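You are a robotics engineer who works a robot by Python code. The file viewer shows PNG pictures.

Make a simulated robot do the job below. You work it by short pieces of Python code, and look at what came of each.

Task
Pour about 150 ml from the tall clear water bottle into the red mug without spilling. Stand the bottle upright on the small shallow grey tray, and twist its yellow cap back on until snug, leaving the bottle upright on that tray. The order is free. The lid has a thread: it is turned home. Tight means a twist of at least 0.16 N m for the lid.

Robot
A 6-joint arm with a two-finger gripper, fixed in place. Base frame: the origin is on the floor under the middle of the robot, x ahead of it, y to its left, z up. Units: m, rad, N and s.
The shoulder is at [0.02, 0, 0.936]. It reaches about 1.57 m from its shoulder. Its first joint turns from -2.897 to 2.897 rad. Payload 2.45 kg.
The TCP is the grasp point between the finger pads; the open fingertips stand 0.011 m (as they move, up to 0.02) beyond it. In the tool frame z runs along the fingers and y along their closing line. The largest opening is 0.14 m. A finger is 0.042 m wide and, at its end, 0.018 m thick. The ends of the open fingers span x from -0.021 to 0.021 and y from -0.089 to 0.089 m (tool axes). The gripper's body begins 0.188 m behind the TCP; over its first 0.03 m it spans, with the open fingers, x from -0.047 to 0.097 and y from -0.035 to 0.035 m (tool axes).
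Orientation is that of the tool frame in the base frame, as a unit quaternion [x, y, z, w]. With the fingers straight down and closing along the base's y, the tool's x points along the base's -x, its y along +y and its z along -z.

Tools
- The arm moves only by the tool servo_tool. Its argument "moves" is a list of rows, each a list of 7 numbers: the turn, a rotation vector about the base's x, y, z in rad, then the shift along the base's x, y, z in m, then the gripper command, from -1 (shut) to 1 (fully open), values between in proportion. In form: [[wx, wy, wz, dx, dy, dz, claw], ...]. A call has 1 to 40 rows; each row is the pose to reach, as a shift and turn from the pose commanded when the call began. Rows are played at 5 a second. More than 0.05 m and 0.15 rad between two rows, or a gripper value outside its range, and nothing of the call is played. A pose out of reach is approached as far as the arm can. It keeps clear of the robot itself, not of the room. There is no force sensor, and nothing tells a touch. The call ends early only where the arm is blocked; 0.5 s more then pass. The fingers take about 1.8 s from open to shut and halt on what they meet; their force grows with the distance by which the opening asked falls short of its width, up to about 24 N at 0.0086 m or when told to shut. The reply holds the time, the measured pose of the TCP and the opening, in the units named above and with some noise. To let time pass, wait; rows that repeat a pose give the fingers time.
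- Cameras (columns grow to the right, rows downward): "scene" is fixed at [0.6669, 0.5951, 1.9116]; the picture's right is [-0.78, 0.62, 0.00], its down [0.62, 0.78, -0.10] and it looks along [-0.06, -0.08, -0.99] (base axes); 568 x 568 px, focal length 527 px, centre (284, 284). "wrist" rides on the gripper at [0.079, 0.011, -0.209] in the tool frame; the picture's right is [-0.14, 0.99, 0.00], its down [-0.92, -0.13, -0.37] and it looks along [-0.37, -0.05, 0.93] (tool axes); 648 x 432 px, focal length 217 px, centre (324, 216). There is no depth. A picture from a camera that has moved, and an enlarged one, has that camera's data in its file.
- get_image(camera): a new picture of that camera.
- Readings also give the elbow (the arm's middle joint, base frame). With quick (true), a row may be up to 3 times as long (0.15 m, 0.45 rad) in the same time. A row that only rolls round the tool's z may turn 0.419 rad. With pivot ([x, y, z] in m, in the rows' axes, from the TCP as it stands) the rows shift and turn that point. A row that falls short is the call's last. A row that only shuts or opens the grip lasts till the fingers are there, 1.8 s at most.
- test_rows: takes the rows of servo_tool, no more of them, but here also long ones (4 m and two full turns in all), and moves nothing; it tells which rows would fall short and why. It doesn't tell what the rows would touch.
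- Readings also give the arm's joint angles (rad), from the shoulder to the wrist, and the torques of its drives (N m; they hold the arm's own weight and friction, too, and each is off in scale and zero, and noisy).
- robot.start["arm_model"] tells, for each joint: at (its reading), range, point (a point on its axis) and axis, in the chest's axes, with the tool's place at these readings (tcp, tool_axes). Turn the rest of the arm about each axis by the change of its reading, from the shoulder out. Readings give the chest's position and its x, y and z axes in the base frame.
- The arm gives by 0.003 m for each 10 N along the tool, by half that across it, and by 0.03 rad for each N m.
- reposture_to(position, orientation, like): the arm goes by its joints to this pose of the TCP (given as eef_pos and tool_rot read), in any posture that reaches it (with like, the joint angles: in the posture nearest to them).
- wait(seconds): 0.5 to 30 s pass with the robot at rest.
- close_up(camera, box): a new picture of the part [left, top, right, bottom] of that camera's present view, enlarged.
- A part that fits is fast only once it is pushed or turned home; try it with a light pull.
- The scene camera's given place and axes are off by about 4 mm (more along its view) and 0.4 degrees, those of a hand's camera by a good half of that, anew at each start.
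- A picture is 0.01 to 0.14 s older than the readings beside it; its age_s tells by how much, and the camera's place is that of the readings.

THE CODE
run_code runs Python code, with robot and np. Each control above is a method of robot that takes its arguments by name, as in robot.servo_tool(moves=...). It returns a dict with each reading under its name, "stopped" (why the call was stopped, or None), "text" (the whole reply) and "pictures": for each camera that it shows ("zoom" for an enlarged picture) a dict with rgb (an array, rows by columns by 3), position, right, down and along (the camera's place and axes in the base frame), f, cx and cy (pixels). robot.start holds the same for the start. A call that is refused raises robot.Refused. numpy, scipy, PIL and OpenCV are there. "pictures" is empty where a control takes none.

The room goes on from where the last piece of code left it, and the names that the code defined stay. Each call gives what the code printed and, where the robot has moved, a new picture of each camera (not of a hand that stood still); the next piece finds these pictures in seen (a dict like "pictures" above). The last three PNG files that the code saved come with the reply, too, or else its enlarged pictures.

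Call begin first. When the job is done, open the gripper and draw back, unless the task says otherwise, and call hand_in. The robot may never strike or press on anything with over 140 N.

Request:
begin()

```text
The code runs in /workdir/runs/start0.
time: 0.0
eef_pos: [0.2801, 0.4912, 1.2143]
tool_rot: [0.0, 1.0, 0.0, 0.001]
width: 0.1399
joint angles: [-1.084, -0.049, 0.0, 1.895, 0.0, 1.295, 1.084]
joint torques: [0.74, -26.51, -0.42, -20.23, 0.0, -0.06, -0.05]
elbow: [0.0285, 0.0107, 1.6366]
chest position: [-0.0007, 0.0003, 0.9351]
chest axes: [[1.0, 0.0, 0.0], [0.0, 1.0, -0.0001], [0.0, 0.0001, 1.0]]
at 0 s; pictures: scene, wrist
```

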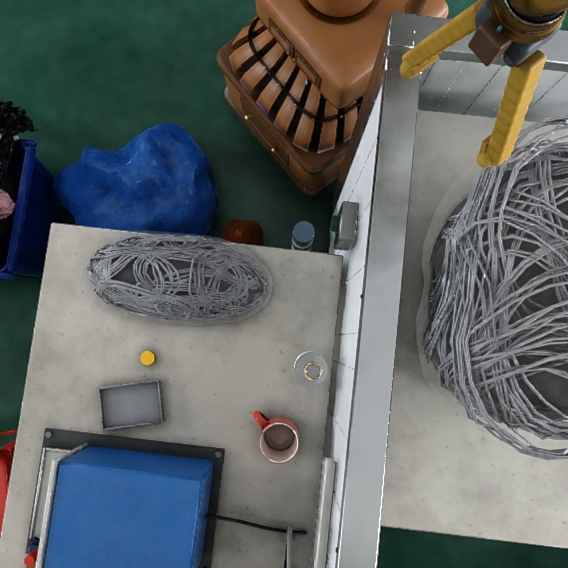

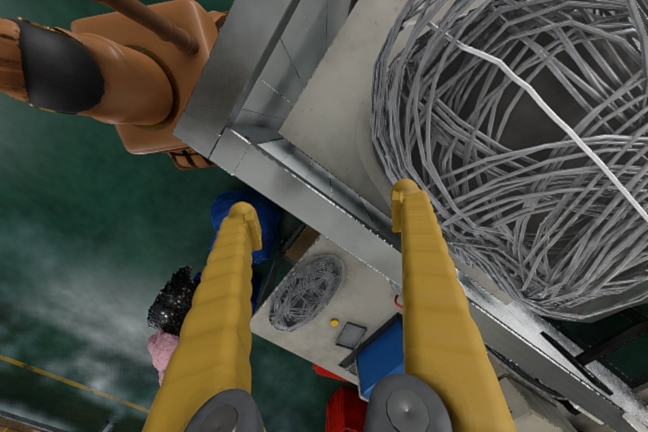

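```python
import json
for k,v in robot.start.items():
    if k!='pictures': print(k, v)
for c,p in robot.start['pictures'].items():
    print(c,{k:v for k,v in p.items() if k!='rgb'})
r=robot.close_up(camera='scene',box=[220,320,360,480])
r=robot.close_up(camera='scene',box=[70,320,210,460])
r=robot.close_up(camera='scene',box=[0,180,400,568])
```

```text
stopped None
text time: 0.0
eef_pos: [0.2801, 0.4912, 1.2143]
tool_rot: [0.0, 1.0, 0.0, 0.001]
width: 0.1399
joint angles: [-1.084, -0.049, 0.0, 1.895, 0.0, 1.295, 1.084]
joint torques: [0.74, -26.51, -0.42, -20.23, 0.0, -0.06, -0.05]
elbow: [0.0285, 0.0107, 1.6366]
chest position: [-0.0007, 0.0003, 0.9351]
chest axes: [[1.0, 0.0, 0.0], [0.0, 1.0, -0.0001], [0.0, 0.0001, 1.0]]
time 0.0
eef_pos [0.2801, 0.4912, 1.2143]
tool_rot [0.0, 1.0, 0.0, 0.001]
width 0.1399
joint angles [-1.084, -0.049, 0.0, 1.895, 0.0, 1.295, 1.084]
joint torques [0.74, -26.51, -0.42, -20.23, 0.0, -0.06, -0.05]
elbow [0.0285, 0.0107, 1.6366]
chest position [-0.0007, 0.0003, 0.9351]
chest axes [[1.0, 0.0, 0.0], [0.0, 1.0, -0.0001], [0.0, 0.0001, 1.0]]
arm_model {'at': [-1.0835, -0.04869, 0.0, 1.8956, 0.0, 1.29451, 1.0835], 'range': [[-2.86234, 2.86234], [-1.46608, 2.05949], [0.0, 0.0], [0.03491, 2.56563], [-2.86234, 2.86234], [-2.00713, 2.00713], [-3.00197, 3.00197]], 'point': [[0.02, 0.0, -0.2169], [0.02, -0.0001, 0.0003], [0.0152, -0.0091, 0.21], [0.0265, 0.0122, 0.7018], [0.1119, 0.1734, 0.7001], [0.2804, 0.4914, 0.5981], [0.2804, 0.4914, 0.5281]], 'axis': [[0.0, 0.0001, -1.0], [-0.8836, 0.4682, 0.0], [0.0, 0.0, 0.0], [-0.8836, 0.4682, 0.0], [0.4505, 0.8502, -0.2725], [-0.8836, 0.4682, 0.0001], [0.0, 0.0002, -1.0]], 'slides': [False, False, False, False, False, False, False], 'tcp': [0.2804, 0.4915, 0.2781], 'tool_axes': [[-1.0, -0.0001, 0.0],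 [-0.0001, 1.0, 0.0002], [0.0, 0.0002, -1.0]]}
scene {'position': array([0.6669, 0.5951, 1.9116]), 'right': array([-0.7847,  0.6199,  0.    ]), 'down': array([ 0.6167,  0.7806, -0.1019]), 'along': array([-0.0632, -0.08  , -0.9948]), 'f': 527.0, 'cx': 284.0, 'cy': 284.0, 'age_s': 0.041}
wrist {'position': array([0.2037, 0.5021, 1.4234]), 'right': array([1.378e-01, 9.904e-01, 3.000e-04]), 'down': array([ 0.9208, -0.1282,  0.3684]), 'along': array([ 0.3649, -0.0506, -0.9297]), 'f': 216.7, 'cx': 324.0, 'cy': 216.0, 'age_s': 0.015}
at 0 s; pictures: 002_zoom.png, 003_zoom.png, 004_zoom.png
```

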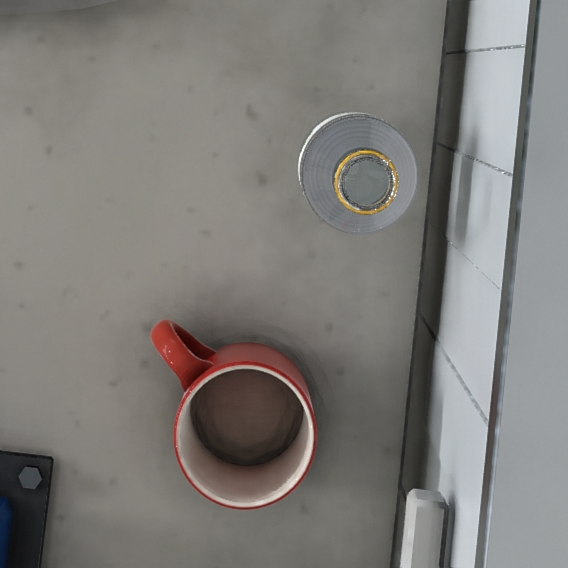

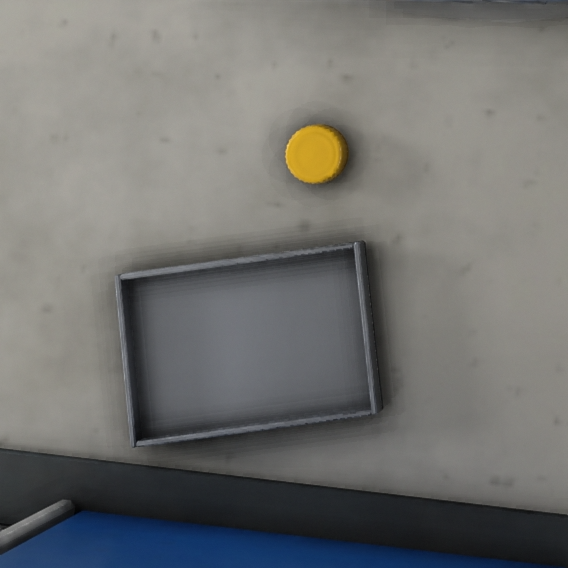

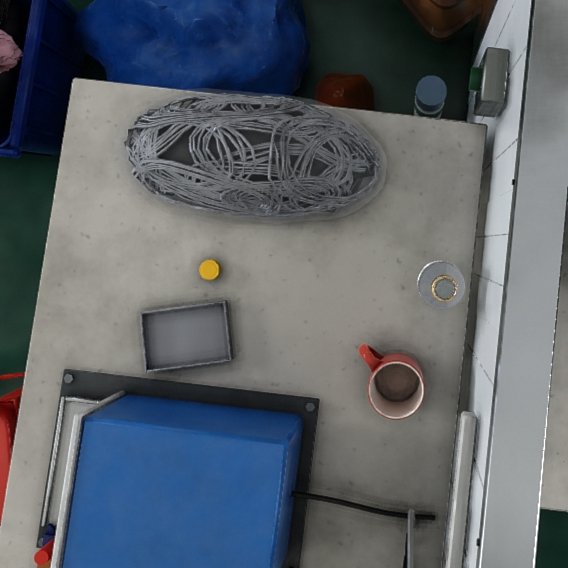

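```python
from scipy.spatial.transform import Rotation as Rot
from PIL import Image, ImageDraw
import cv2
np.set_printoptions(precision=4,suppress=True)
def ray(p,u,v):
    d=np.array(p['along'])+np.array(p['right'])*(u-p['cx'])/p['f']+np.array(p['down'])*(v-p['cy'])/p['f']
    return np.array(p['position']),d/np.linalg.norm(d)
def onz(p,u,v,z):
    o,d=ray(p,u,v); return o+d*(z-o[2])/d[2]
def tri(*obs):
    A=np.zeros((3,3));b=np.zeros(3);rs=[]
    for p,u,v in obs:
        o,d=ray(p,u,v);M=np.eye(3)-np.outer(d,d);A+=M;b+=M@o;rs.append((o,M))
    x=np.linalg.solve(A,b)
    return x,[round(float(np.linalg.norm(M@(x-o))),4) for o,M in rs]
def proj(p,X):
    d=np.array(X)-p['position'];z=d@p['along']
    return np.stack([p['cx']+p['f']*(d@p['right'])/z,p['cy']+p['f']*(d@p['down'])/z],-1)
S0=robot.start['pictures']['scene'];W0=robot.start['pictures']['wrist']
print('cap',tri((S0,148,357),(W0,334,323)))
print('table corner',tri((S0,51,224),(W0,250,322)))
print('wall top corner',tri((S0,391,13),(W0,173,134)))
for n,uv in dict(bottle=(310,367),mug=(279,437),tray=(131,405),t1=(51,224),t2=(342,255),w=(313,560),blue1=(46,429),blue2=(225,448)).items():
    print(n,onz(S0,*uv,0.76))
Image.fromarray(W0['rgb']).resize((1296,864),Image.LANCZOS).save('w.png')
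Image.fromarray(S0['rgb']).resize((1136,1136),Image.LANCZOS).save('s.png')
```

```text
cap (array([0.9204, 0.4447, 0.7742]), [0.0018, 0.0018])
table corner (array([0.9265, 0.0681, 0.72  ]), [0.0091, 0.0091])
wall top corner (array([0.1782, 0.2716, 1.0621]), [0.0031, 0.0031])
bottle [0.6614 0.6789 0.76  ]
mug [0.8055 0.7533 0.76  ]
tray [1.0132 0.5038 0.76  ]
t1 [0.917  0.0763 0.76  ]
t2 [0.4533 0.5314 0.76  ]
w [0.9049 0.9938 0.76  ]
blue1 [1.1858 0.4316 0.76  ]
blue2 [0.9099 0.7    0.76  ]
at 0 s; pictures: w.png, s.png
```

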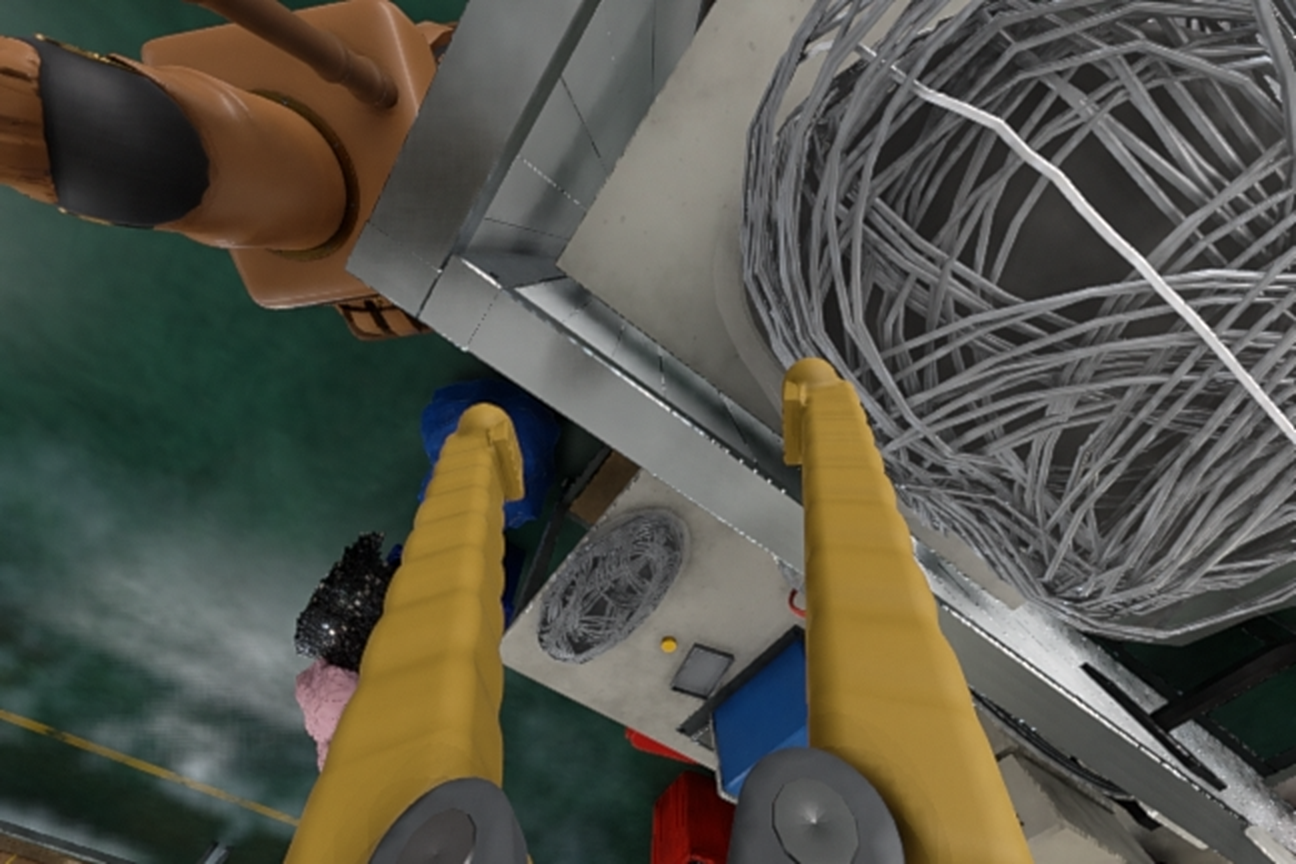

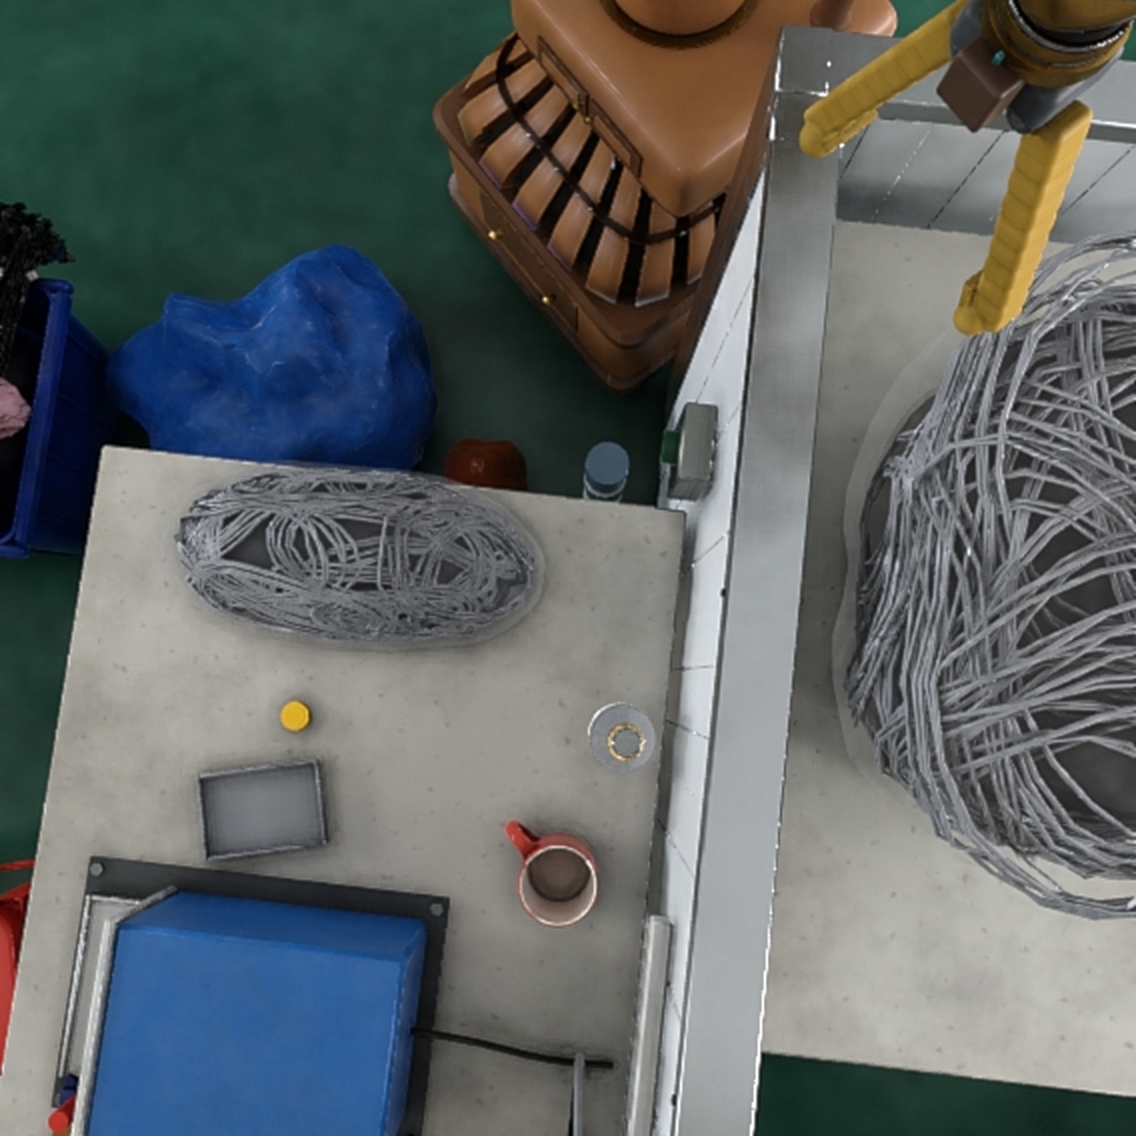

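```python
TH=np.radians(45.7)
A_=np.array([np.cos(TH),np.sin(TH),0]);B_=np.array([-np.sin(TH),np.cos(TH),0]);Z_=np.array([0,0,1.])
def T(a,b,z): return a*A_+b*B_+z*Z_
def ab(p): p=np.array(p); return np.array([p@A_,p@B_,p[2]])
am=robot.start['arm_model']
CH=np.array(robot.start['chest position'])
def fk(q):
    R=np.eye(3);t=np.zeros(3);pts=[];axs=[]
    for i in range(7):
        ax=np.array(am['axis'][i]);p=np.array(am['point'][i])
        pts.append(R@p+t+CH)
        if np.linalg.norm(ax)<.5: axs.append(np.zeros(3));continue
        ax=ax/np.linalg.norm(ax);axs.append(R@ax)
        Ri=Rot.from_rotvec(ax*(q[i]-am['at'][i])).as_matrix()
        t=R@(p-Ri@p)+t;R=R@Ri
    return R@np.array(am['tcp'])+t+CH, R@np.array(am['tool_axes']).T, np.array(pts),np.array(axs)
def jac(q):
    p,R,pts,axs=fk(q)
    return np.vstack([np.cross(axs,p-pts).T,axs.T])
def ik(p,R,q0):
    q=np.array(q0,float)
    for _ in range(200):
        pp,RR,_,_=fk(q)
        e=np.r_[p-pp,Rot.from_matrix(R@RR.T).as_rotvec()]
        if np.linalg.norm(e)<1e-5:break
        J=jac(q);dq=J.T@np.linalg.solve(J@J.T+1e-4*np.eye(6),e)
        q+=dq*min(1,0.2/np.abs(dq).max())
    return q,np.linalg.norm(e)
class St: pass
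st=St()
st.p=np.array(robot.start['eef_pos']);st.R=Rot.from_quat(robot.start['tool_rot']).as_matrix();st.g=1.0;st.r=robot.start
def show(r):
    R=Rot.from_quat(r['tool_rot']).as_matrix()
    print('t',r['time'],'stopped',r['stopped'],'abz',ab(r['eef_pos']),'err',np.array(r['eef_pos'])-st.p,'rerr',Rot.from_matrix(R@st.R.T).as_rotvec(),'w',r['width'])
    print('  q',r['joint angles'],'tau',r['joint torques'])
def rows_for(poses):
    return [list(map(float,np.r_[Rot.from_matrix(R@st.R.T).as_rotvec(),p-st.p,g])) for p,R,g in poses]
def play(poses,quiet=False,**kw):
    for i in range(0,len(poses),40):
        ch=poses[i:i+40]
        r=robot.servo_tool(moves=rows_for(ch),**kw)
        st.r=r
        st.p,st.R,st.g=np.array(ch[-1][0]),np.array(ch[-1][1]),ch[-1][2]
        if r['stopped']:
            print('STOPPED',r['text']);show(r)
            st.p=np.array(r['eef_pos']);st.R=Rot.from_quat(r['tool_rot']).as_matrix()
            raise RuntimeError('stopped')
    if not quiet: show(r)
    return r
def path(p0,R0,p1,R1,g,dl=0.03,da=0.1,smooth=True):
    rv=Rot.from_matrix(R1@R0.T).as_rotvec()
    n=max(1,int(np.ceil(max(np.linalg.norm(p1-p0)/dl,np.linalg.norm(rv)/da)*(1.5 if smooth else 1))))
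    out=[]
    for k in range(1,n+1):
        s=k/n
        if smooth: s=s*s*(3-2*s)
        out.append((p0+s*(p1-p0),Rot.from_rotvec(rv*s).as_matrix()@R0,g))
    return out
def goto(p=None,R=None,g=None,dl=0.04,da=0.12,quiet=False,smooth=True):
    p=st.p if p is None else np.array(p);R=st.R if R is None else R;g=st.g if g is None else g
    return play(path(st.p,st.R,p,R,g,dl,da,smooth),quiet)
def grip(g,n=1): return play([(st.p,st.R,g)]*n)
def gw(w): return float(np.clip(w/0.14*2-1,-1,1))
def Rtool(z,x):
    z=np.array(z,float);z/=np.linalg.norm(z);x=np.array(x,float);x=x-z*(x@z);x/=np.linalg.norm(x)
    return np.stack([x,np.cross(z,x),z],1)
def pic(c): return robot.get_image(camera=c)['pictures'][c]
def zoom(c,box): return robot.close_up(camera=c,box=[int(round(x)) for x in box])['pictures']['zoom']
print(fk(robot.start['joint angles'])[:3])
goto(T(0.6,-0.15,1.25))
R1=Rtool(-Z_,-B_)
print(ik(T(0.93,-0.2,1.12),R1,st.r['joint angles']))
```

```text
(array([0.2795, 0.4919, 1.2137]), array([[-1.    , -0.0001,  0.0002],
       [-0.0001,  1.    ,  0.0006],
       [-0.0002,  0.0006, -1.    ]]), array([[ 0.0193,  0.0003,  0.7182],
       [ 0.0193,  0.0002,  0.9354],
       [ 0.0145, -0.0089,  1.1451],
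       [ 0.0257,  0.0123,  1.6369],
       [ 0.111 ,  0.1736,  1.6354],
       [ 0.2794,  0.4917,  1.5337],
       [ 0.2794,  0.4917,  1.4637]]))
t 2.9 stopped None abz [ 0.6    -0.1502  1.2494] err [ 0.0002 -0.0002 -0.0006] rerr [0.002 0.002 0.   ] w 0.1399
  q [-0.571, 0.009, 0.0, 1.77, 0.002, 1.363, 0.569] tau [0.73, -32.92, -0.56, -19.05, 0.05, -0.2, -0.1]
(array([-0.597 ,  0.5188,  0.    ,  1.2835, -0.0001,  1.3392, -1.7713]), np.float64(7.576030074040997e-07))
at 3 s; pictures: scene, wrist
```

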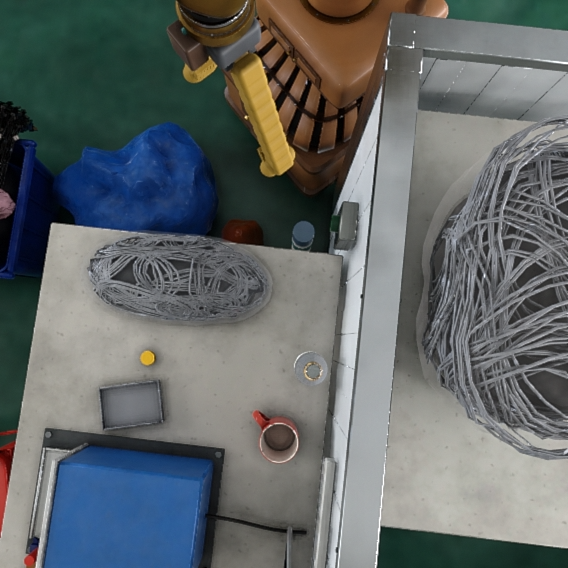

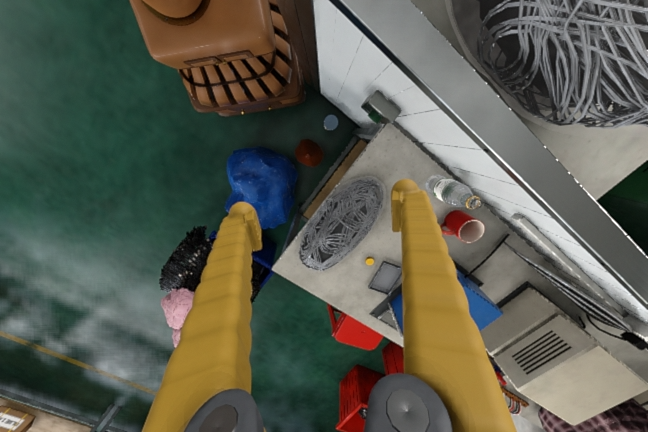

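```python
W1=seen['wrist'];S1=seen['scene']
Z1=zoom('wrist',[400,160,520,260])
Z2=zoom('wrist',[350,230,530,350])
Z3=zoom('wrist',[270,80,450,280])
```

```text
at 3 s; pictures: 007_zoom.png, 008_zoom.png, 009_zoom.png
```

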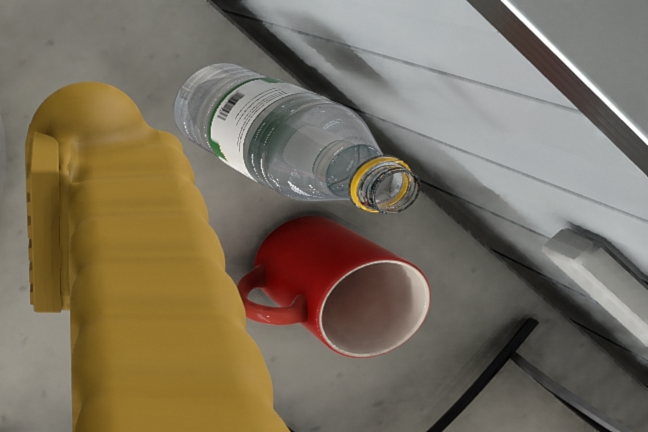

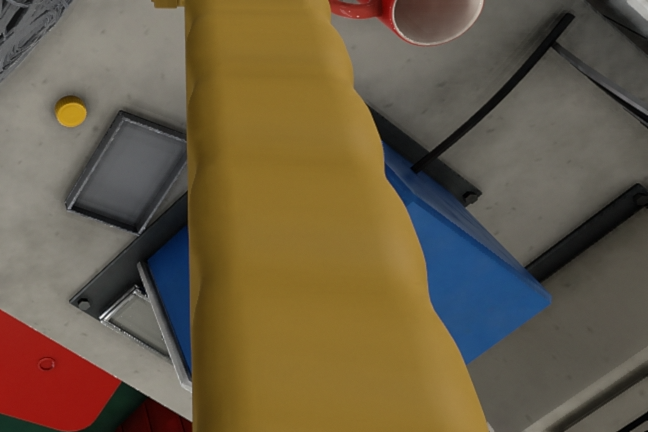

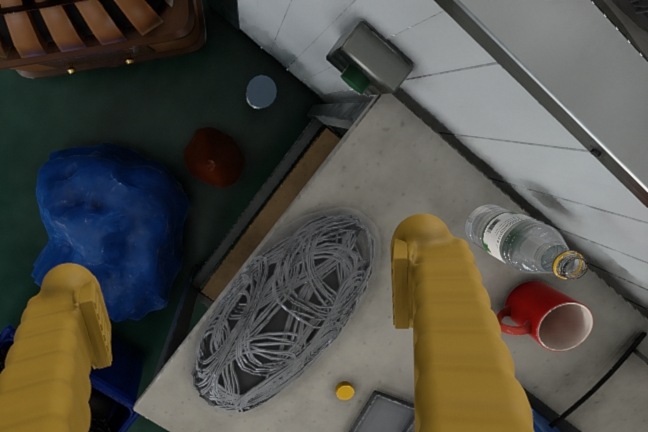

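```python
SZ=zoom('scene',[220,320,360,480])
print({k:v for k,v in SZ.items() if k!='rgb'})
for n,o in dict(mouth=((SZ,367,183),(Z1,392,188)),mug=((SZ,246,436),(Z1,375,308)),cap=((S0,148,357.5),(Z2,71,111)),plate=((S0,46,429),(Z2,70,301)),tcorner=((S0,342,255),(Z3,392,93)),tc2=((S0,51,224),(Z3,134,410))).items():
    x,e=tri(*o);print(n,x,ab(x),e)
goto(T(0.93,-0.2,1.15),R1)
```

```text
{'position': array([0.6669, 0.5951, 1.9116]), 'right': array([-0.7847,  0.6199,  0.    ]), 'down': array([ 0.6167,  0.7806, -0.1019]), 'along': array([-0.0632, -0.08  , -0.9948]), 'f': 1870.9, 'cx': 262.7, 'cy': -127.8, 'age_s': 0.071}
mouth [0.6617 0.6749 0.9613] [ 0.9452 -0.0022  0.9613] [0.0012, 0.0012]
mug [0.8007 0.7507 0.8488] [ 1.0965 -0.0488  0.8488] [0.0007, 0.0007]
cap [0.9248 0.4446 0.7584] [ 0.9641 -0.3514  0.7584] [0.0008, 0.0008]
plate [1.1897 0.429  0.7536] [ 1.1379 -0.5518  0.7536] [0.0019, 0.0019]
tcorner [0.4555 0.5325 0.7749] [0.6992 0.0459 0.7749] [0.0006, 0.0006]
tc2 [0.9205 0.0676 0.7465] [ 0.6913 -0.6116  0.7465] [0.0024, 0.0024]
t 9.2 stopped None abz [ 0.9293 -0.1987  1.1485] err [-0.0015  0.0004 -0.0015] rerr [-0.0015 -0.0037  0.0025] w 0.1399
  q [-0.599, 0.511, 0.0, 1.243, -0.002, 1.384, -1.77] tau [0.99, -77.8, -0.81, -20.11, 0.02, -0.06, -0.02]
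at 9 s; pictures: scene, wrist, 010_zoom.png
```

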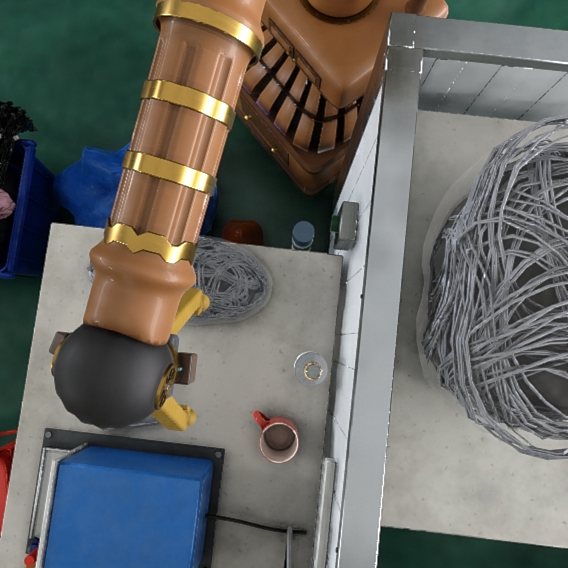

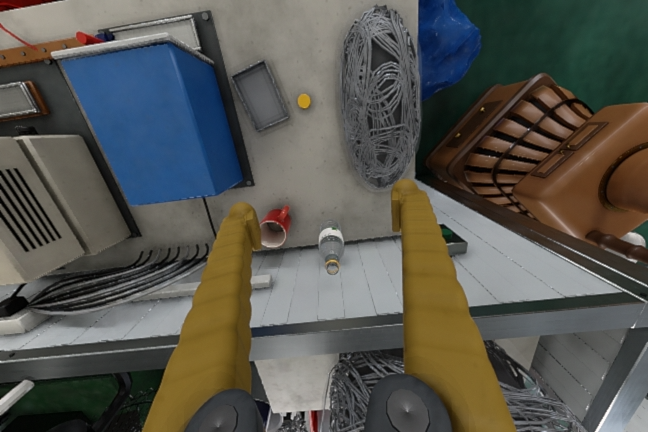

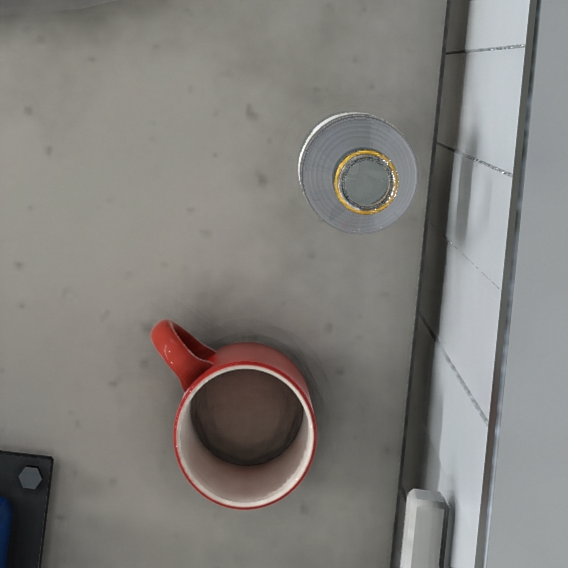

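```python
W2=seen['wrist']
Za=zoom('wrist',[245,195,365,285])
Zb=zoom('wrist',[215,50,335,140])
Zc=zoom('wrist',[40,0,300,220])
```

```text
at 9 s; pictures: 013_zoom.png, 014_zoom.png, 015_zoom.png
```

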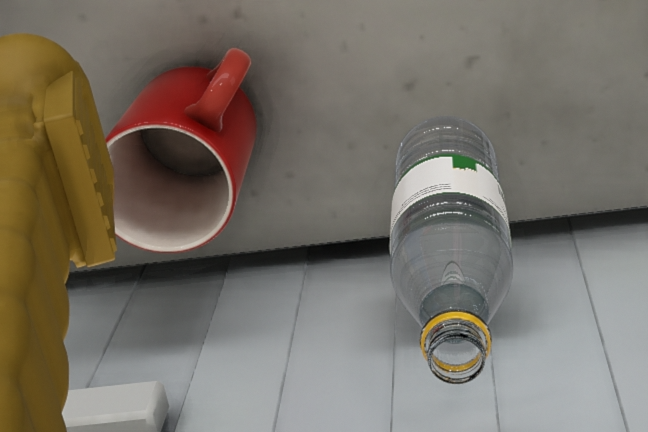

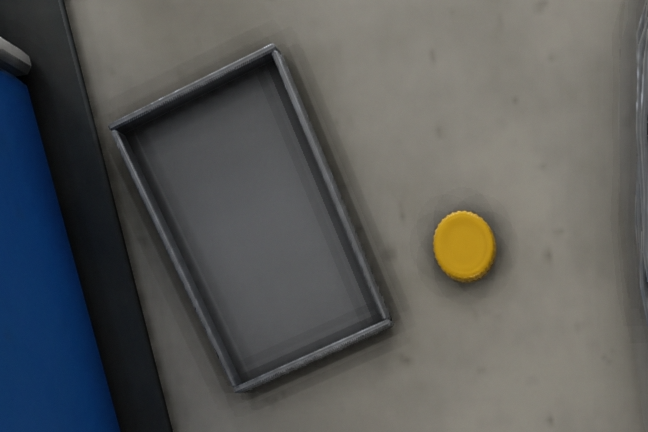

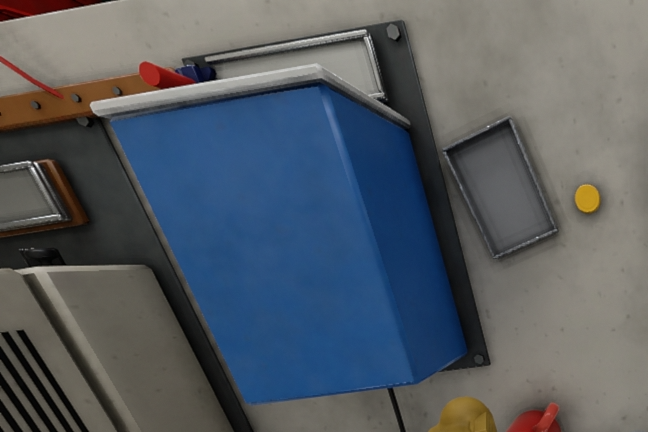

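```python
SZb=zoom('scene',[70,320,210,460])
def sz2(u,v): return (70+u*140/568,320+v*140/568)
items=dict(mouth=((SZ,367,183),(Z1,392,188),(Za,457,360)),mug=((SZ,246,436),(Z1,375,308),(Za,165,187)),
cap=((S0,*sz2(315,154)),(Z2,71,111),(Zb,464,244)),
tr1=((S0,*sz2(116,275)),(Z2,66,207),(Zb,275,44)),
tr2=((S0,*sz2(364,241)),(Z2,121,110),(Zb,391,323)),
tr3=((S0,*sz2(381,412)),(Zb,236,392)),
tr4=((S0,*sz2(132,447)),(Z2,139,233),(Zb,110,127)),
blue1=((S0,198,477),(Zc,415,383)),blue2=((S0,60,462),(Zc,322,85)),plate=((S0,225,448),(Zc,490,365)),plate2=((S0,46,429),(Z2,70,301),(Zc,403,20)))
for n,o in items.items():
    x,e=tri(*o);print(n,x,ab(x),e)
```

```text
mouth [0.6599 0.6732 0.9667] [ 0.9427 -0.0021  0.9667] [0.0029, 0.0015, 0.0019]
mug [0.7992 0.7488 0.8502] [ 1.0941 -0.049   0.8502] [0.0022, 0.0011, 0.0029]
cap [0.9251 0.4437 0.7585] [ 0.9637 -0.3522  0.7585] [0.0019, 0.0003, 0.0023]
tr1 [1.0456 0.43   0.7622] [ 1.038  -0.448   0.7622] [0.0015, 0.0003, 0.0018]
tr2 [0.9338 0.4968 0.7542] [ 1.0077 -0.3214  0.7542] [0.0014, 0.0005, 0.0016]
tr3 [0.9812 0.5752 0.7514] [ 1.097  -0.3005  0.7514] [0.0001, 0.0001]
tr4 [1.0907 0.508  0.7646] [ 1.1253 -0.4258  0.7646] [0.0008, 0.0004, 0.0012]
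blue1 [0.9414 0.6941 0.9358] [ 1.1542 -0.189   0.9358] [0.0003, 0.0003]
blue2 [1.1305 0.5173 0.9163] [ 1.1598 -0.4478  0.9163] [0.0009, 0.0009]
plate [0.9099 0.7    0.759 ] [ 1.1365 -0.1623  0.759 ] [0.0002, 0.0002]
plate2 [1.1894 0.4276 0.7542] [ 1.1368 -0.5526  0.7542] [0.0033, 0.0007, 0.0028]
at 9 s; pictures: 016_zoom.png
```

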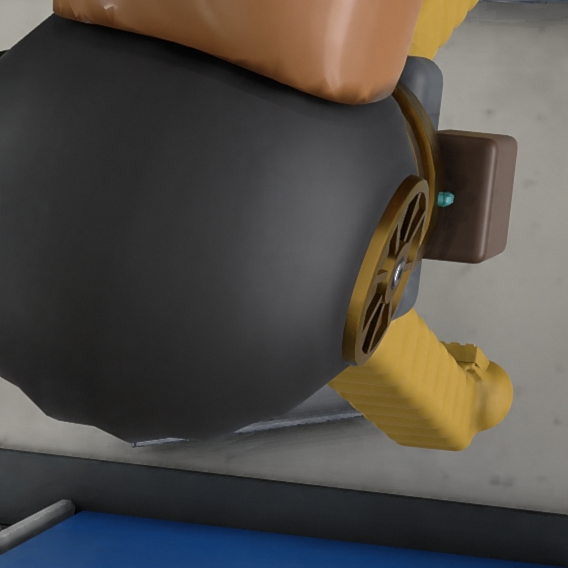

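```python
def simpath(poses,q=None,every=3):
    q=np.array(st.r['joint angles']) if q is None else q
    for i,(p,R,g) in enumerate(poses):
        q,e=ik(p,R,q)
        if i%every==0 or i==len(poses)-1:
            pts=fk(q)[2]
            print(i,q,round(e,4),'elbow',ab(pts[3]),'wrist',ab(pts[5]))
    return q
Rd=Rtool(-Z_,B_)
Rm=Rtool(-Z_,-A_)
Rg=Rtool(B_,Z_)
P=path(st.p,st.R,st.p,Rm,1,smooth=False)+path(st.p,Rm,st.p,Rd,1,smooth=False)
q=simpath(P,every=8)
P=path(st.p,Rd,T(0.943,-0.14,1.05),Rg,1,smooth=False)+path(T(0.943,-0.14,1.05),Rg,T(0.943,-0.14,0.86),Rg,1,smooth=False)+path(T(0.943,-0.14,0.86),Rg,T(0.943,0,0.85),Rg,1,smooth=False)
q=simpath(P,q)
Rp=Rot.from_rotvec(B_*np.radians(95)).as_matrix()@Rg
print(ab(Rp[:,0]))
q2=simpath(path(T(0.943,0,0.85),Rg,T(0.97,-0.05,0.9),Rp,1,smooth=False),q)
Rt=Rtool(A_+B_,Z_)
q3=simpath(path(T(0.943,0,0.85),Rg,T(1.06,-0.374,0.86),Rt,1,smooth=False),q)
```

```text
0 [-0.597   0.5131  0.      1.2385 -0.0001  1.39   -1.6731] 0.0 elbow [ 0.3914 -0.0905  1.5216] wrist [ 0.9301 -0.2     1.47  ]
8 [-0.5969  0.5131  0.      1.2385 -0.0001  1.3899 -0.8878] 0.0 elbow [ 0.3914 -0.0905  1.5217] wrist [ 0.93 -0.2   1.47]
16 [-0.5969  0.5131  0.      1.2386 -0.0001  1.3899 -0.1024] 0.0 elbow [ 0.3913 -0.0905  1.5217] wrist [ 0.93 -0.2   1.47]
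24 [-0.5969  0.513   0.      1.2387 -0.0001  1.3899  0.683 ] 0.0 elbow [ 0.3913 -0.0905  1.5217] wrist [ 0.93 -0.2   1.47]
31 [-0.5969  0.513   0.      1.2387 -0.0001  1.3898  1.3703] 0.0 elbow [ 0.3913 -0.0905  1.5217] wrist [ 0.93 -0.2   1.47]
0 [-0.5684  0.5249  0.      1.2325  0.0968  1.4073  1.3248] 0.0 elbow [ 0.3957 -0.1028  1.5171] wrist [ 0.9308 -0.2276  1.4622]
3 [-0.4883  0.571   0.      1.2282  0.3748  1.4749  1.2003] 0.0 elbow [ 0.4125 -0.1411  1.4984] wrist [ 0.9332 -0.3075  1.4206]
6 [-0.4224  0.6309  0.      1.2436  0.6313  1.5614  1.0929] 0.0 elbow [ 0.4339 -0.1792  1.4723] wrist [ 0.9357 -0.3768  1.3536]
9 [-0.3756  0.7027  0.      1.2744  0.8661  1.6641  1.0006] 0.0 elbow [ 0.4598 -0.2139  1.4385] wrist [ 0.9381 -0.4286  1.2653]
12 [-0.3509  0.784   0.      1.3146  1.0819  1.7832  0.9226] 0.0 elbow [ 0.4901 -0.2418  1.3971] wrist [ 0.9405 -0.4575  1.1616]
15 [-0.3497  0.8719  0.      1.3583  1.2845  1.92    0.8607] 0.0 elbow [ 0.5245 -0.2591  1.349 ] wrist [ 0.943 -0.46   1.05 ]
18 [-0.3497  0.9436  0.      1.3749  1.255   1.8938  0.7714] 0.0 elbow [ 0.5499 -0.2713  1.3073] wrist [ 0.943  -0.46    0.9686]
21 [-0.3497  1.0232  0.      1.3732  1.2313  1.8687  0.6939] 0.0 elbow [ 0.5749 -0.2833  1.2588] wrist [ 0.943  -0.46    0.8871]
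24 [-0.3998  1.0311  0.      1.4316  1.2547  1.8164  0.6397] 0.0 elbow [ 0.59   -0.2558  1.2539] wrist [ 0.943 -0.404  0.856]
27 [-0.479   1.0084  0.      1.5084  1.3093  1.7549  0.6007] 0.0 elbow [ 0.6003 -0.2071  1.268 ] wrist [ 0.943 -0.32   0.85 ]
[ 0.9962  0.     -0.0872]
0 [-0.4767  1.0075  0.      1.5028  1.3086  1.7579  0.7043] 0.0 elbow [ 0.5996 -0.2084  1.2686] wrist [ 0.9446 -0.3229  0.8529]
3 [-0.4697  1.005   0.      1.4854  1.3065  1.7671  1.0153] 0.0 elbow [ 0.5974 -0.2122  1.2701] wrist [ 0.9493 -0.3318  0.8618]
6 [-0.4629  1.0028  0.      1.4675  1.3048  1.7764  1.3265] 0.0 elbow [ 0.5954 -0.2159  1.2714] wrist [ 0.9541 -0.3406  0.8706]
9 [-0.4562  1.0011  0.      1.4491  1.3035  1.7858  1.6379] 0.0 elbow [ 0.5934 -0.2197  1.2725] wrist [ 0.9589 -0.3494  0.8794]
12 [-0.4495  0.9997  0.      1.4301  1.3026  1.7953  1.9495] 0.0 elbow [ 0.5916 -0.2234  1.2733] wrist [ 0.9636 -0.3582  0.8883]
15 [-0.443   0.9988  0.      1.4104  1.302   1.805   2.2613] 0.0 elbow [ 0.5899 -0.227   1.2739] wrist [ 0.9684 -0.3671  0.8971]
16 [-0.4408  0.9985  0.      1.4037  1.302   1.8082  2.3653] 0.0 elbow [ 0.5894 -0.2282  1.2741] wrist [ 0.97 -0.37  0.9 ]
0 [-0.4505  1.0071  0.      1.5099  1.3324  1.7392  0.6046] 0.0 elbow [ 0.5942 -0.2236  1.2688] wrist [ 0.9334 -0.3462  0.8507]
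3 [-0.3709  1.006   0.      1.507   1.4063  1.6891  0.619 ] 0.0 elbow [ 0.5753 -0.269   1.2695] wrist [ 0.9052 -0.4188  0.8529]
6 [-0.3008  1.0084  0.      1.4945  1.487   1.6326  0.6362] 0.0 elbow [ 0.5567 -0.3081  1.268 ] wrist [ 0.879  -0.4826  0.855 ]
9 [-0.2408  1.0142  0.      1.4733  1.574   1.5681  0.6542] 0.0 elbow [ 0.5397 -0.3411  1.2644] wrist [ 0.8563 -0.5381  0.8571]
12 [-0.1909  1.0233  0.      1.4436  1.6666  1.4941  0.6712] 0.0 elbow [ 0.5252 -0.3686  1.2587] wrist [ 0.8384 -0.5859  0.8593]
13 [-0.1765  1.0271  0.      1.4317  1.6986  1.4672  0.6763] 0.0 elbow [ 0.521  -0.3767  1.2564] wrist [ 0.8337 -0.6002  0.86  ]
at 9 s; pictures: none, as the robot has not moved
```

```python
play(path(st.p,st.R,st.p,Rm,1,da=0.13,smooth=False)+path(st.p,Rm,st.p,Rd,1,da=0.13,smooth=False))
goto(T(0.943,-0.14,1.05),Rg)
W3=pic('wrist')
Zd=zoom('wrist',[200,100,440,340])
goto(T(0.943,-0.12,0.88),Rg)
```

```text
t 14.8 stopped None abz [ 0.9293 -0.1992  1.1484] err [-0.0011  0.0001 -0.0016] rerr [ 0.0037 -0.0015 -0.0019] w 0.1399
  q [-0.597, 0.513, 0.0, 1.241, 0.0, 1.386, 1.374] tau [0.49, -77.73, -0.36, -19.92, 0.15, -0.16, -0.21]
t 19.2 stopped None abz [ 0.9429 -0.1406  1.0483] err [ 0.0004 -0.0005 -0.0017] rerr [ 0.0003  0.0045 -0.0028] w 0.1399
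  q [-0.349, 0.871, 0.0, 1.363, 1.286, 1.918, 0.86] tau [0.34, -97.02, -0.01, -16.61, 1.23, 1.0, 0.01]
t 21.0 stopped None abz [ 0.9431 -0.1199  0.8794] err [ 0.      0.0001 -0.0006] rerr [ 0.0003  0.0045 -0.0028] w 0.1399
  q [-0.368, 1.023, 0.0, 1.4, 1.244, 1.85, 0.677] tau [0.55, -102.33, -0.51, -13.88, 1.06, 1.23, -0.08]
at 21 s; pictures: scene, wrist, 020_zoom.png
```

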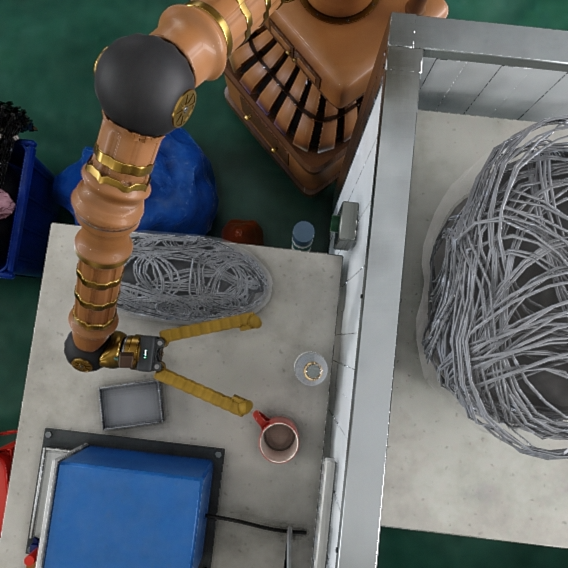

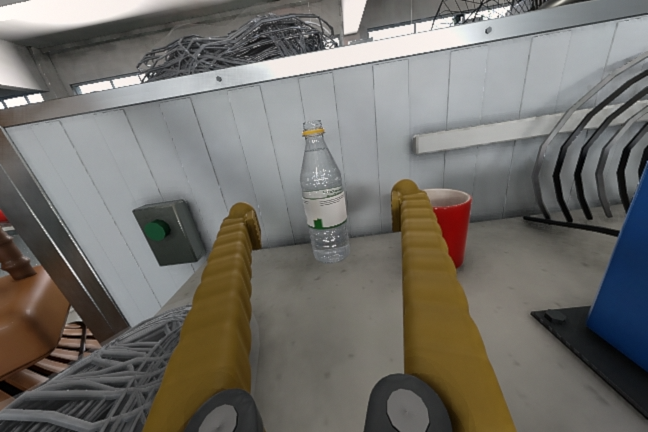

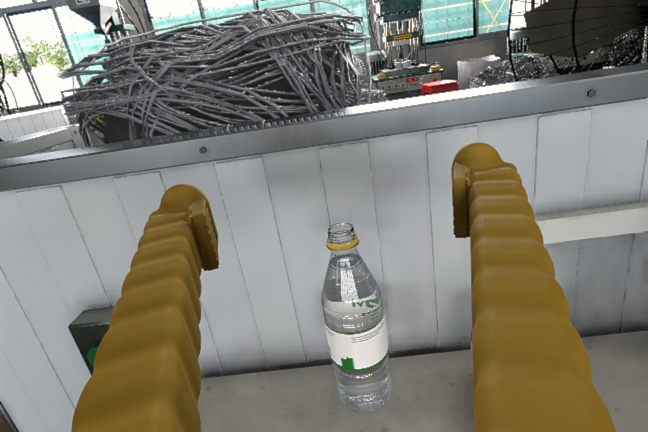

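```python
W4=seen['wrist']
Ze=zoom('wrist',[265,112,385,192])
Zf=zoom('wrist',[265,188,385,268])
def rect_view(p,center,right,up,w,h,res=4000,name=None,grid=None):
    # resample picture p on a plane through center
    us=(np.arange(int(w*res))/res-w/2);vs=(h/2-np.arange(int(h*res))/res)
    U,V=np.meshgrid(us,vs)
    X=center+U[...,None]*right+V[...,None]*up
    uv=proj(p,X).astype(np.float32)
    return cv2.remap(p['rgb'],uv[...,0]-.5,uv[...,1]-.5,cv2.INTER_CUBIC)
print({k:v for k,v in Ze.items() if k!='rgb'})
```

```text
{'position': array([0.9031, 0.4535, 0.9582]), 'right': array([ 0.6944,  0.7059, -0.1397]), 'down': array([ 0.1692, -0.349 , -0.9218]), 'along': array([-0.6994,  0.6165, -0.3617]), 'f': 1170.3, 'cx': 318.6, 'cy': 561.6, 'age_s': 0.032}
at 21 s; pictures: 023_zoom.png, 024_zoom.png
```

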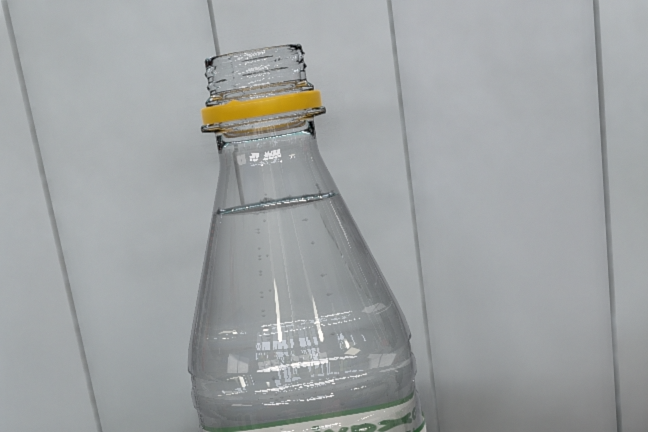

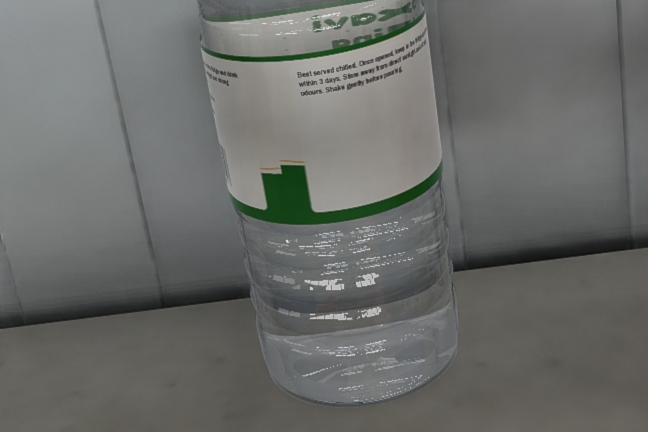

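```python
x,e=tri((SZ,367,183),(Z1,392,188),(Za,457,360),(Ze,254,52),(Zd,341,228));print(ab(x),e)
x,e=tri((Z1,392,188),(Za,457,360),(Ze,254,52),(Zd,341,228));print(ab(x),e)
BOT=x.copy()
def gridimg(img,w,h,res,z0,step=0.01,x0=0):
    im=Image.fromarray(img);d=ImageDraw.Draw(im)
    for z in np.arange(np.ceil((z0-h/2)/step)*step,z0+h/2,step):
        y=(z0+h/2-z)*res;d.line([(0,y),(25,y)],fill=(255,0,0));d.line([(w*res-25,y),(w*res,y)],fill=(255,0,0));d.text((27,y-5),'%.3f'%z,fill=(255,0,0))
    for u in np.arange(np.ceil((x0-w/2)/step)*step,x0+w/2,step):
        xx=(u-x0+w/2)*res;d.line([(xx,0),(xx,15)],fill=(255,0,0));d.line([(xx,h*res-15),(xx,h*res)],fill=(255,0,0));d.text((xx-8,17),'%d'%round(u*1000),fill=(255,0,0))
    return im
c=np.array([BOT[0],BOT[1],0.915])
gridimg(rect_view(Ze,c,A_,Z_,0.11,0.12,8000),0.11,0.12,8000,0.915).save('a.png')
c=np.array([BOT[0],BOT[1],0.795])
gridimg(rect_view(Zf,c,A_,Z_,0.11,0.14,7000),0.11,0.14,7000,0.795).save('b.png')
```

```text
[ 0.9419 -0.0031  0.9708] [0.003, 0.0036, 0.0006, 0.0016, 0.0007]
[ 0.9411 -0.0026  0.9708] [0.0028, 0.0005, 0.0018, 0.0013]
at 21 s; pictures: a.png, b.png
```

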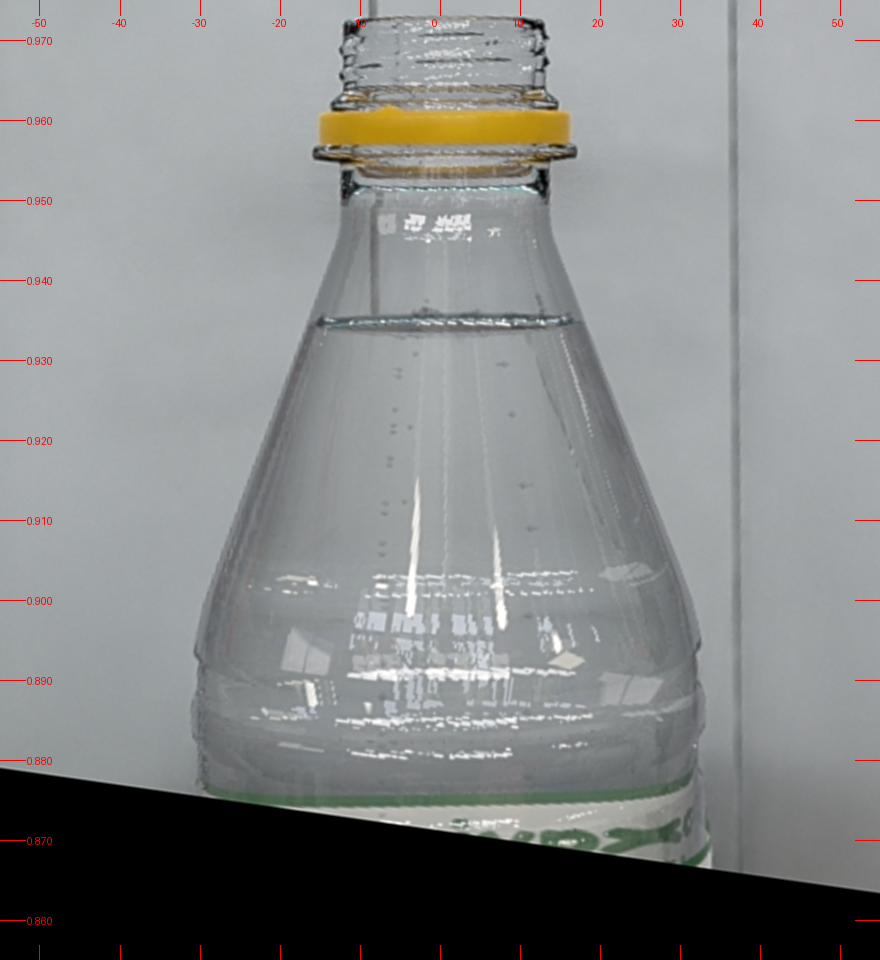

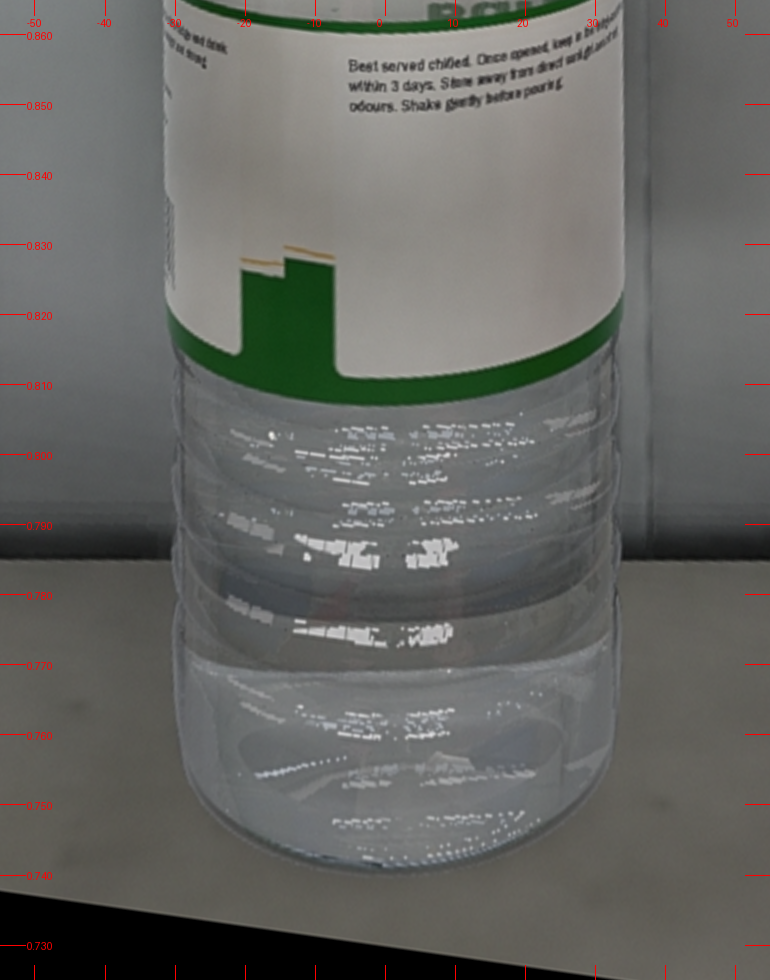

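```python
goto(T(0.9425,-0.12,0.846),g=gw(0.10))
grip(gw(0.10),3)
Zg=zoom('wrist',[265,90,385,170])
goto(T(0.9425,-0.05,0.846),dl=0.025)
```

```text
t 22.1 stopped None abz [ 0.9442 -0.1198  0.8449] err [ 0.0011  0.0014 -0.0011] rerr [ 0.0016  0.0039 -0.0041] w 0.1002
  q [-0.368, 1.059, 0.0, 1.391, 1.236, 1.84, 0.649] tau [0.58, -103.93, -0.1, -13.74, 1.0, 1.14, -0.07]
t 22.7 stopped None abz [ 0.9443 -0.1199  0.8449] err [ 0.0012  0.0014 -0.0011] rerr [-0.0002  0.0032 -0.006 ] w 0.1002
  q [-0.368, 1.059, 0.0, 1.391, 1.236, 1.84, 0.649] tau [0.68, -103.43, -0.19, -14.13, 1.1, 1.3, -0.08]
t 24.1 stopped None abz [ 0.9427 -0.0507  0.8456] err [ 0.0007 -0.0003 -0.0004] rerr [ 0.0003  0.0045 -0.0028] w 0.1002
  q [-0.431, 1.03, 0.0, 1.468, 1.278, 1.787, 0.616] tau [1.13, -101.3, -0.01, -13.7, 1.06, 1.27, -0.05]
at 24 s; pictures: scene, wrist, 027_zoom.png
```

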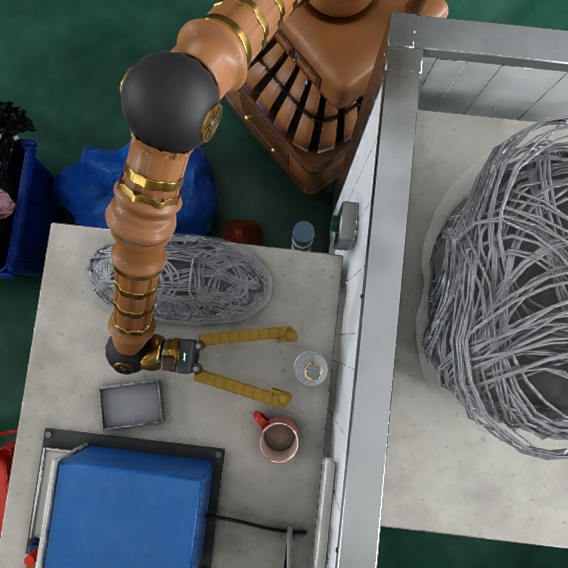

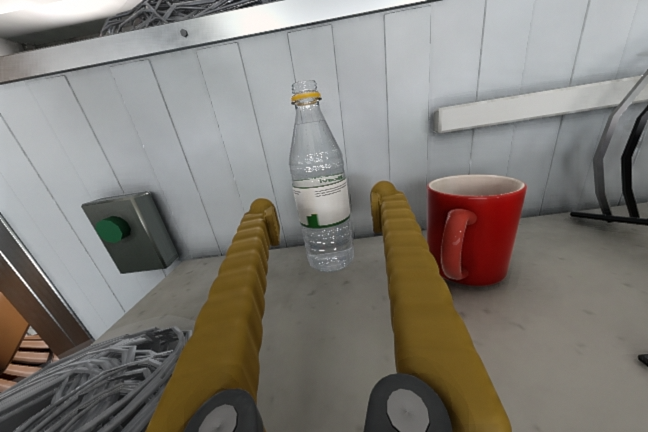

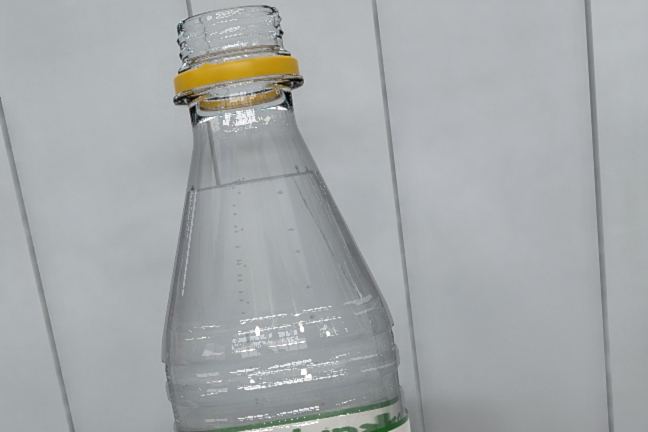

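```python
W5=seen['wrist']
Zm=zoom('wrist',[385,165,565,295])
SM0=zoom('scene',[240,395,320,475])
goto(T(0.9425,-0.002,0.846),dl=0.02)
Zh=zoom('wrist',[230,150,410,290])
```

```text
t 25.3 stopped None abz [ 0.9433 -0.0024  0.8457] err [ 0.0008  0.0003 -0.0003] rerr [-0.0002  0.0032 -0.006 ] w 0.1002
  q [-0.476, 1.014, 0.0, 1.511, 1.311, 1.754, 0.595] tau [-0.01, -98.29, -0.13, -12.85, 1.14, 1.29, -0.08]
at 25 s; pictures: scene, wrist, 030_zoom.png, 031_zoom.png, 033_zoom.png
```

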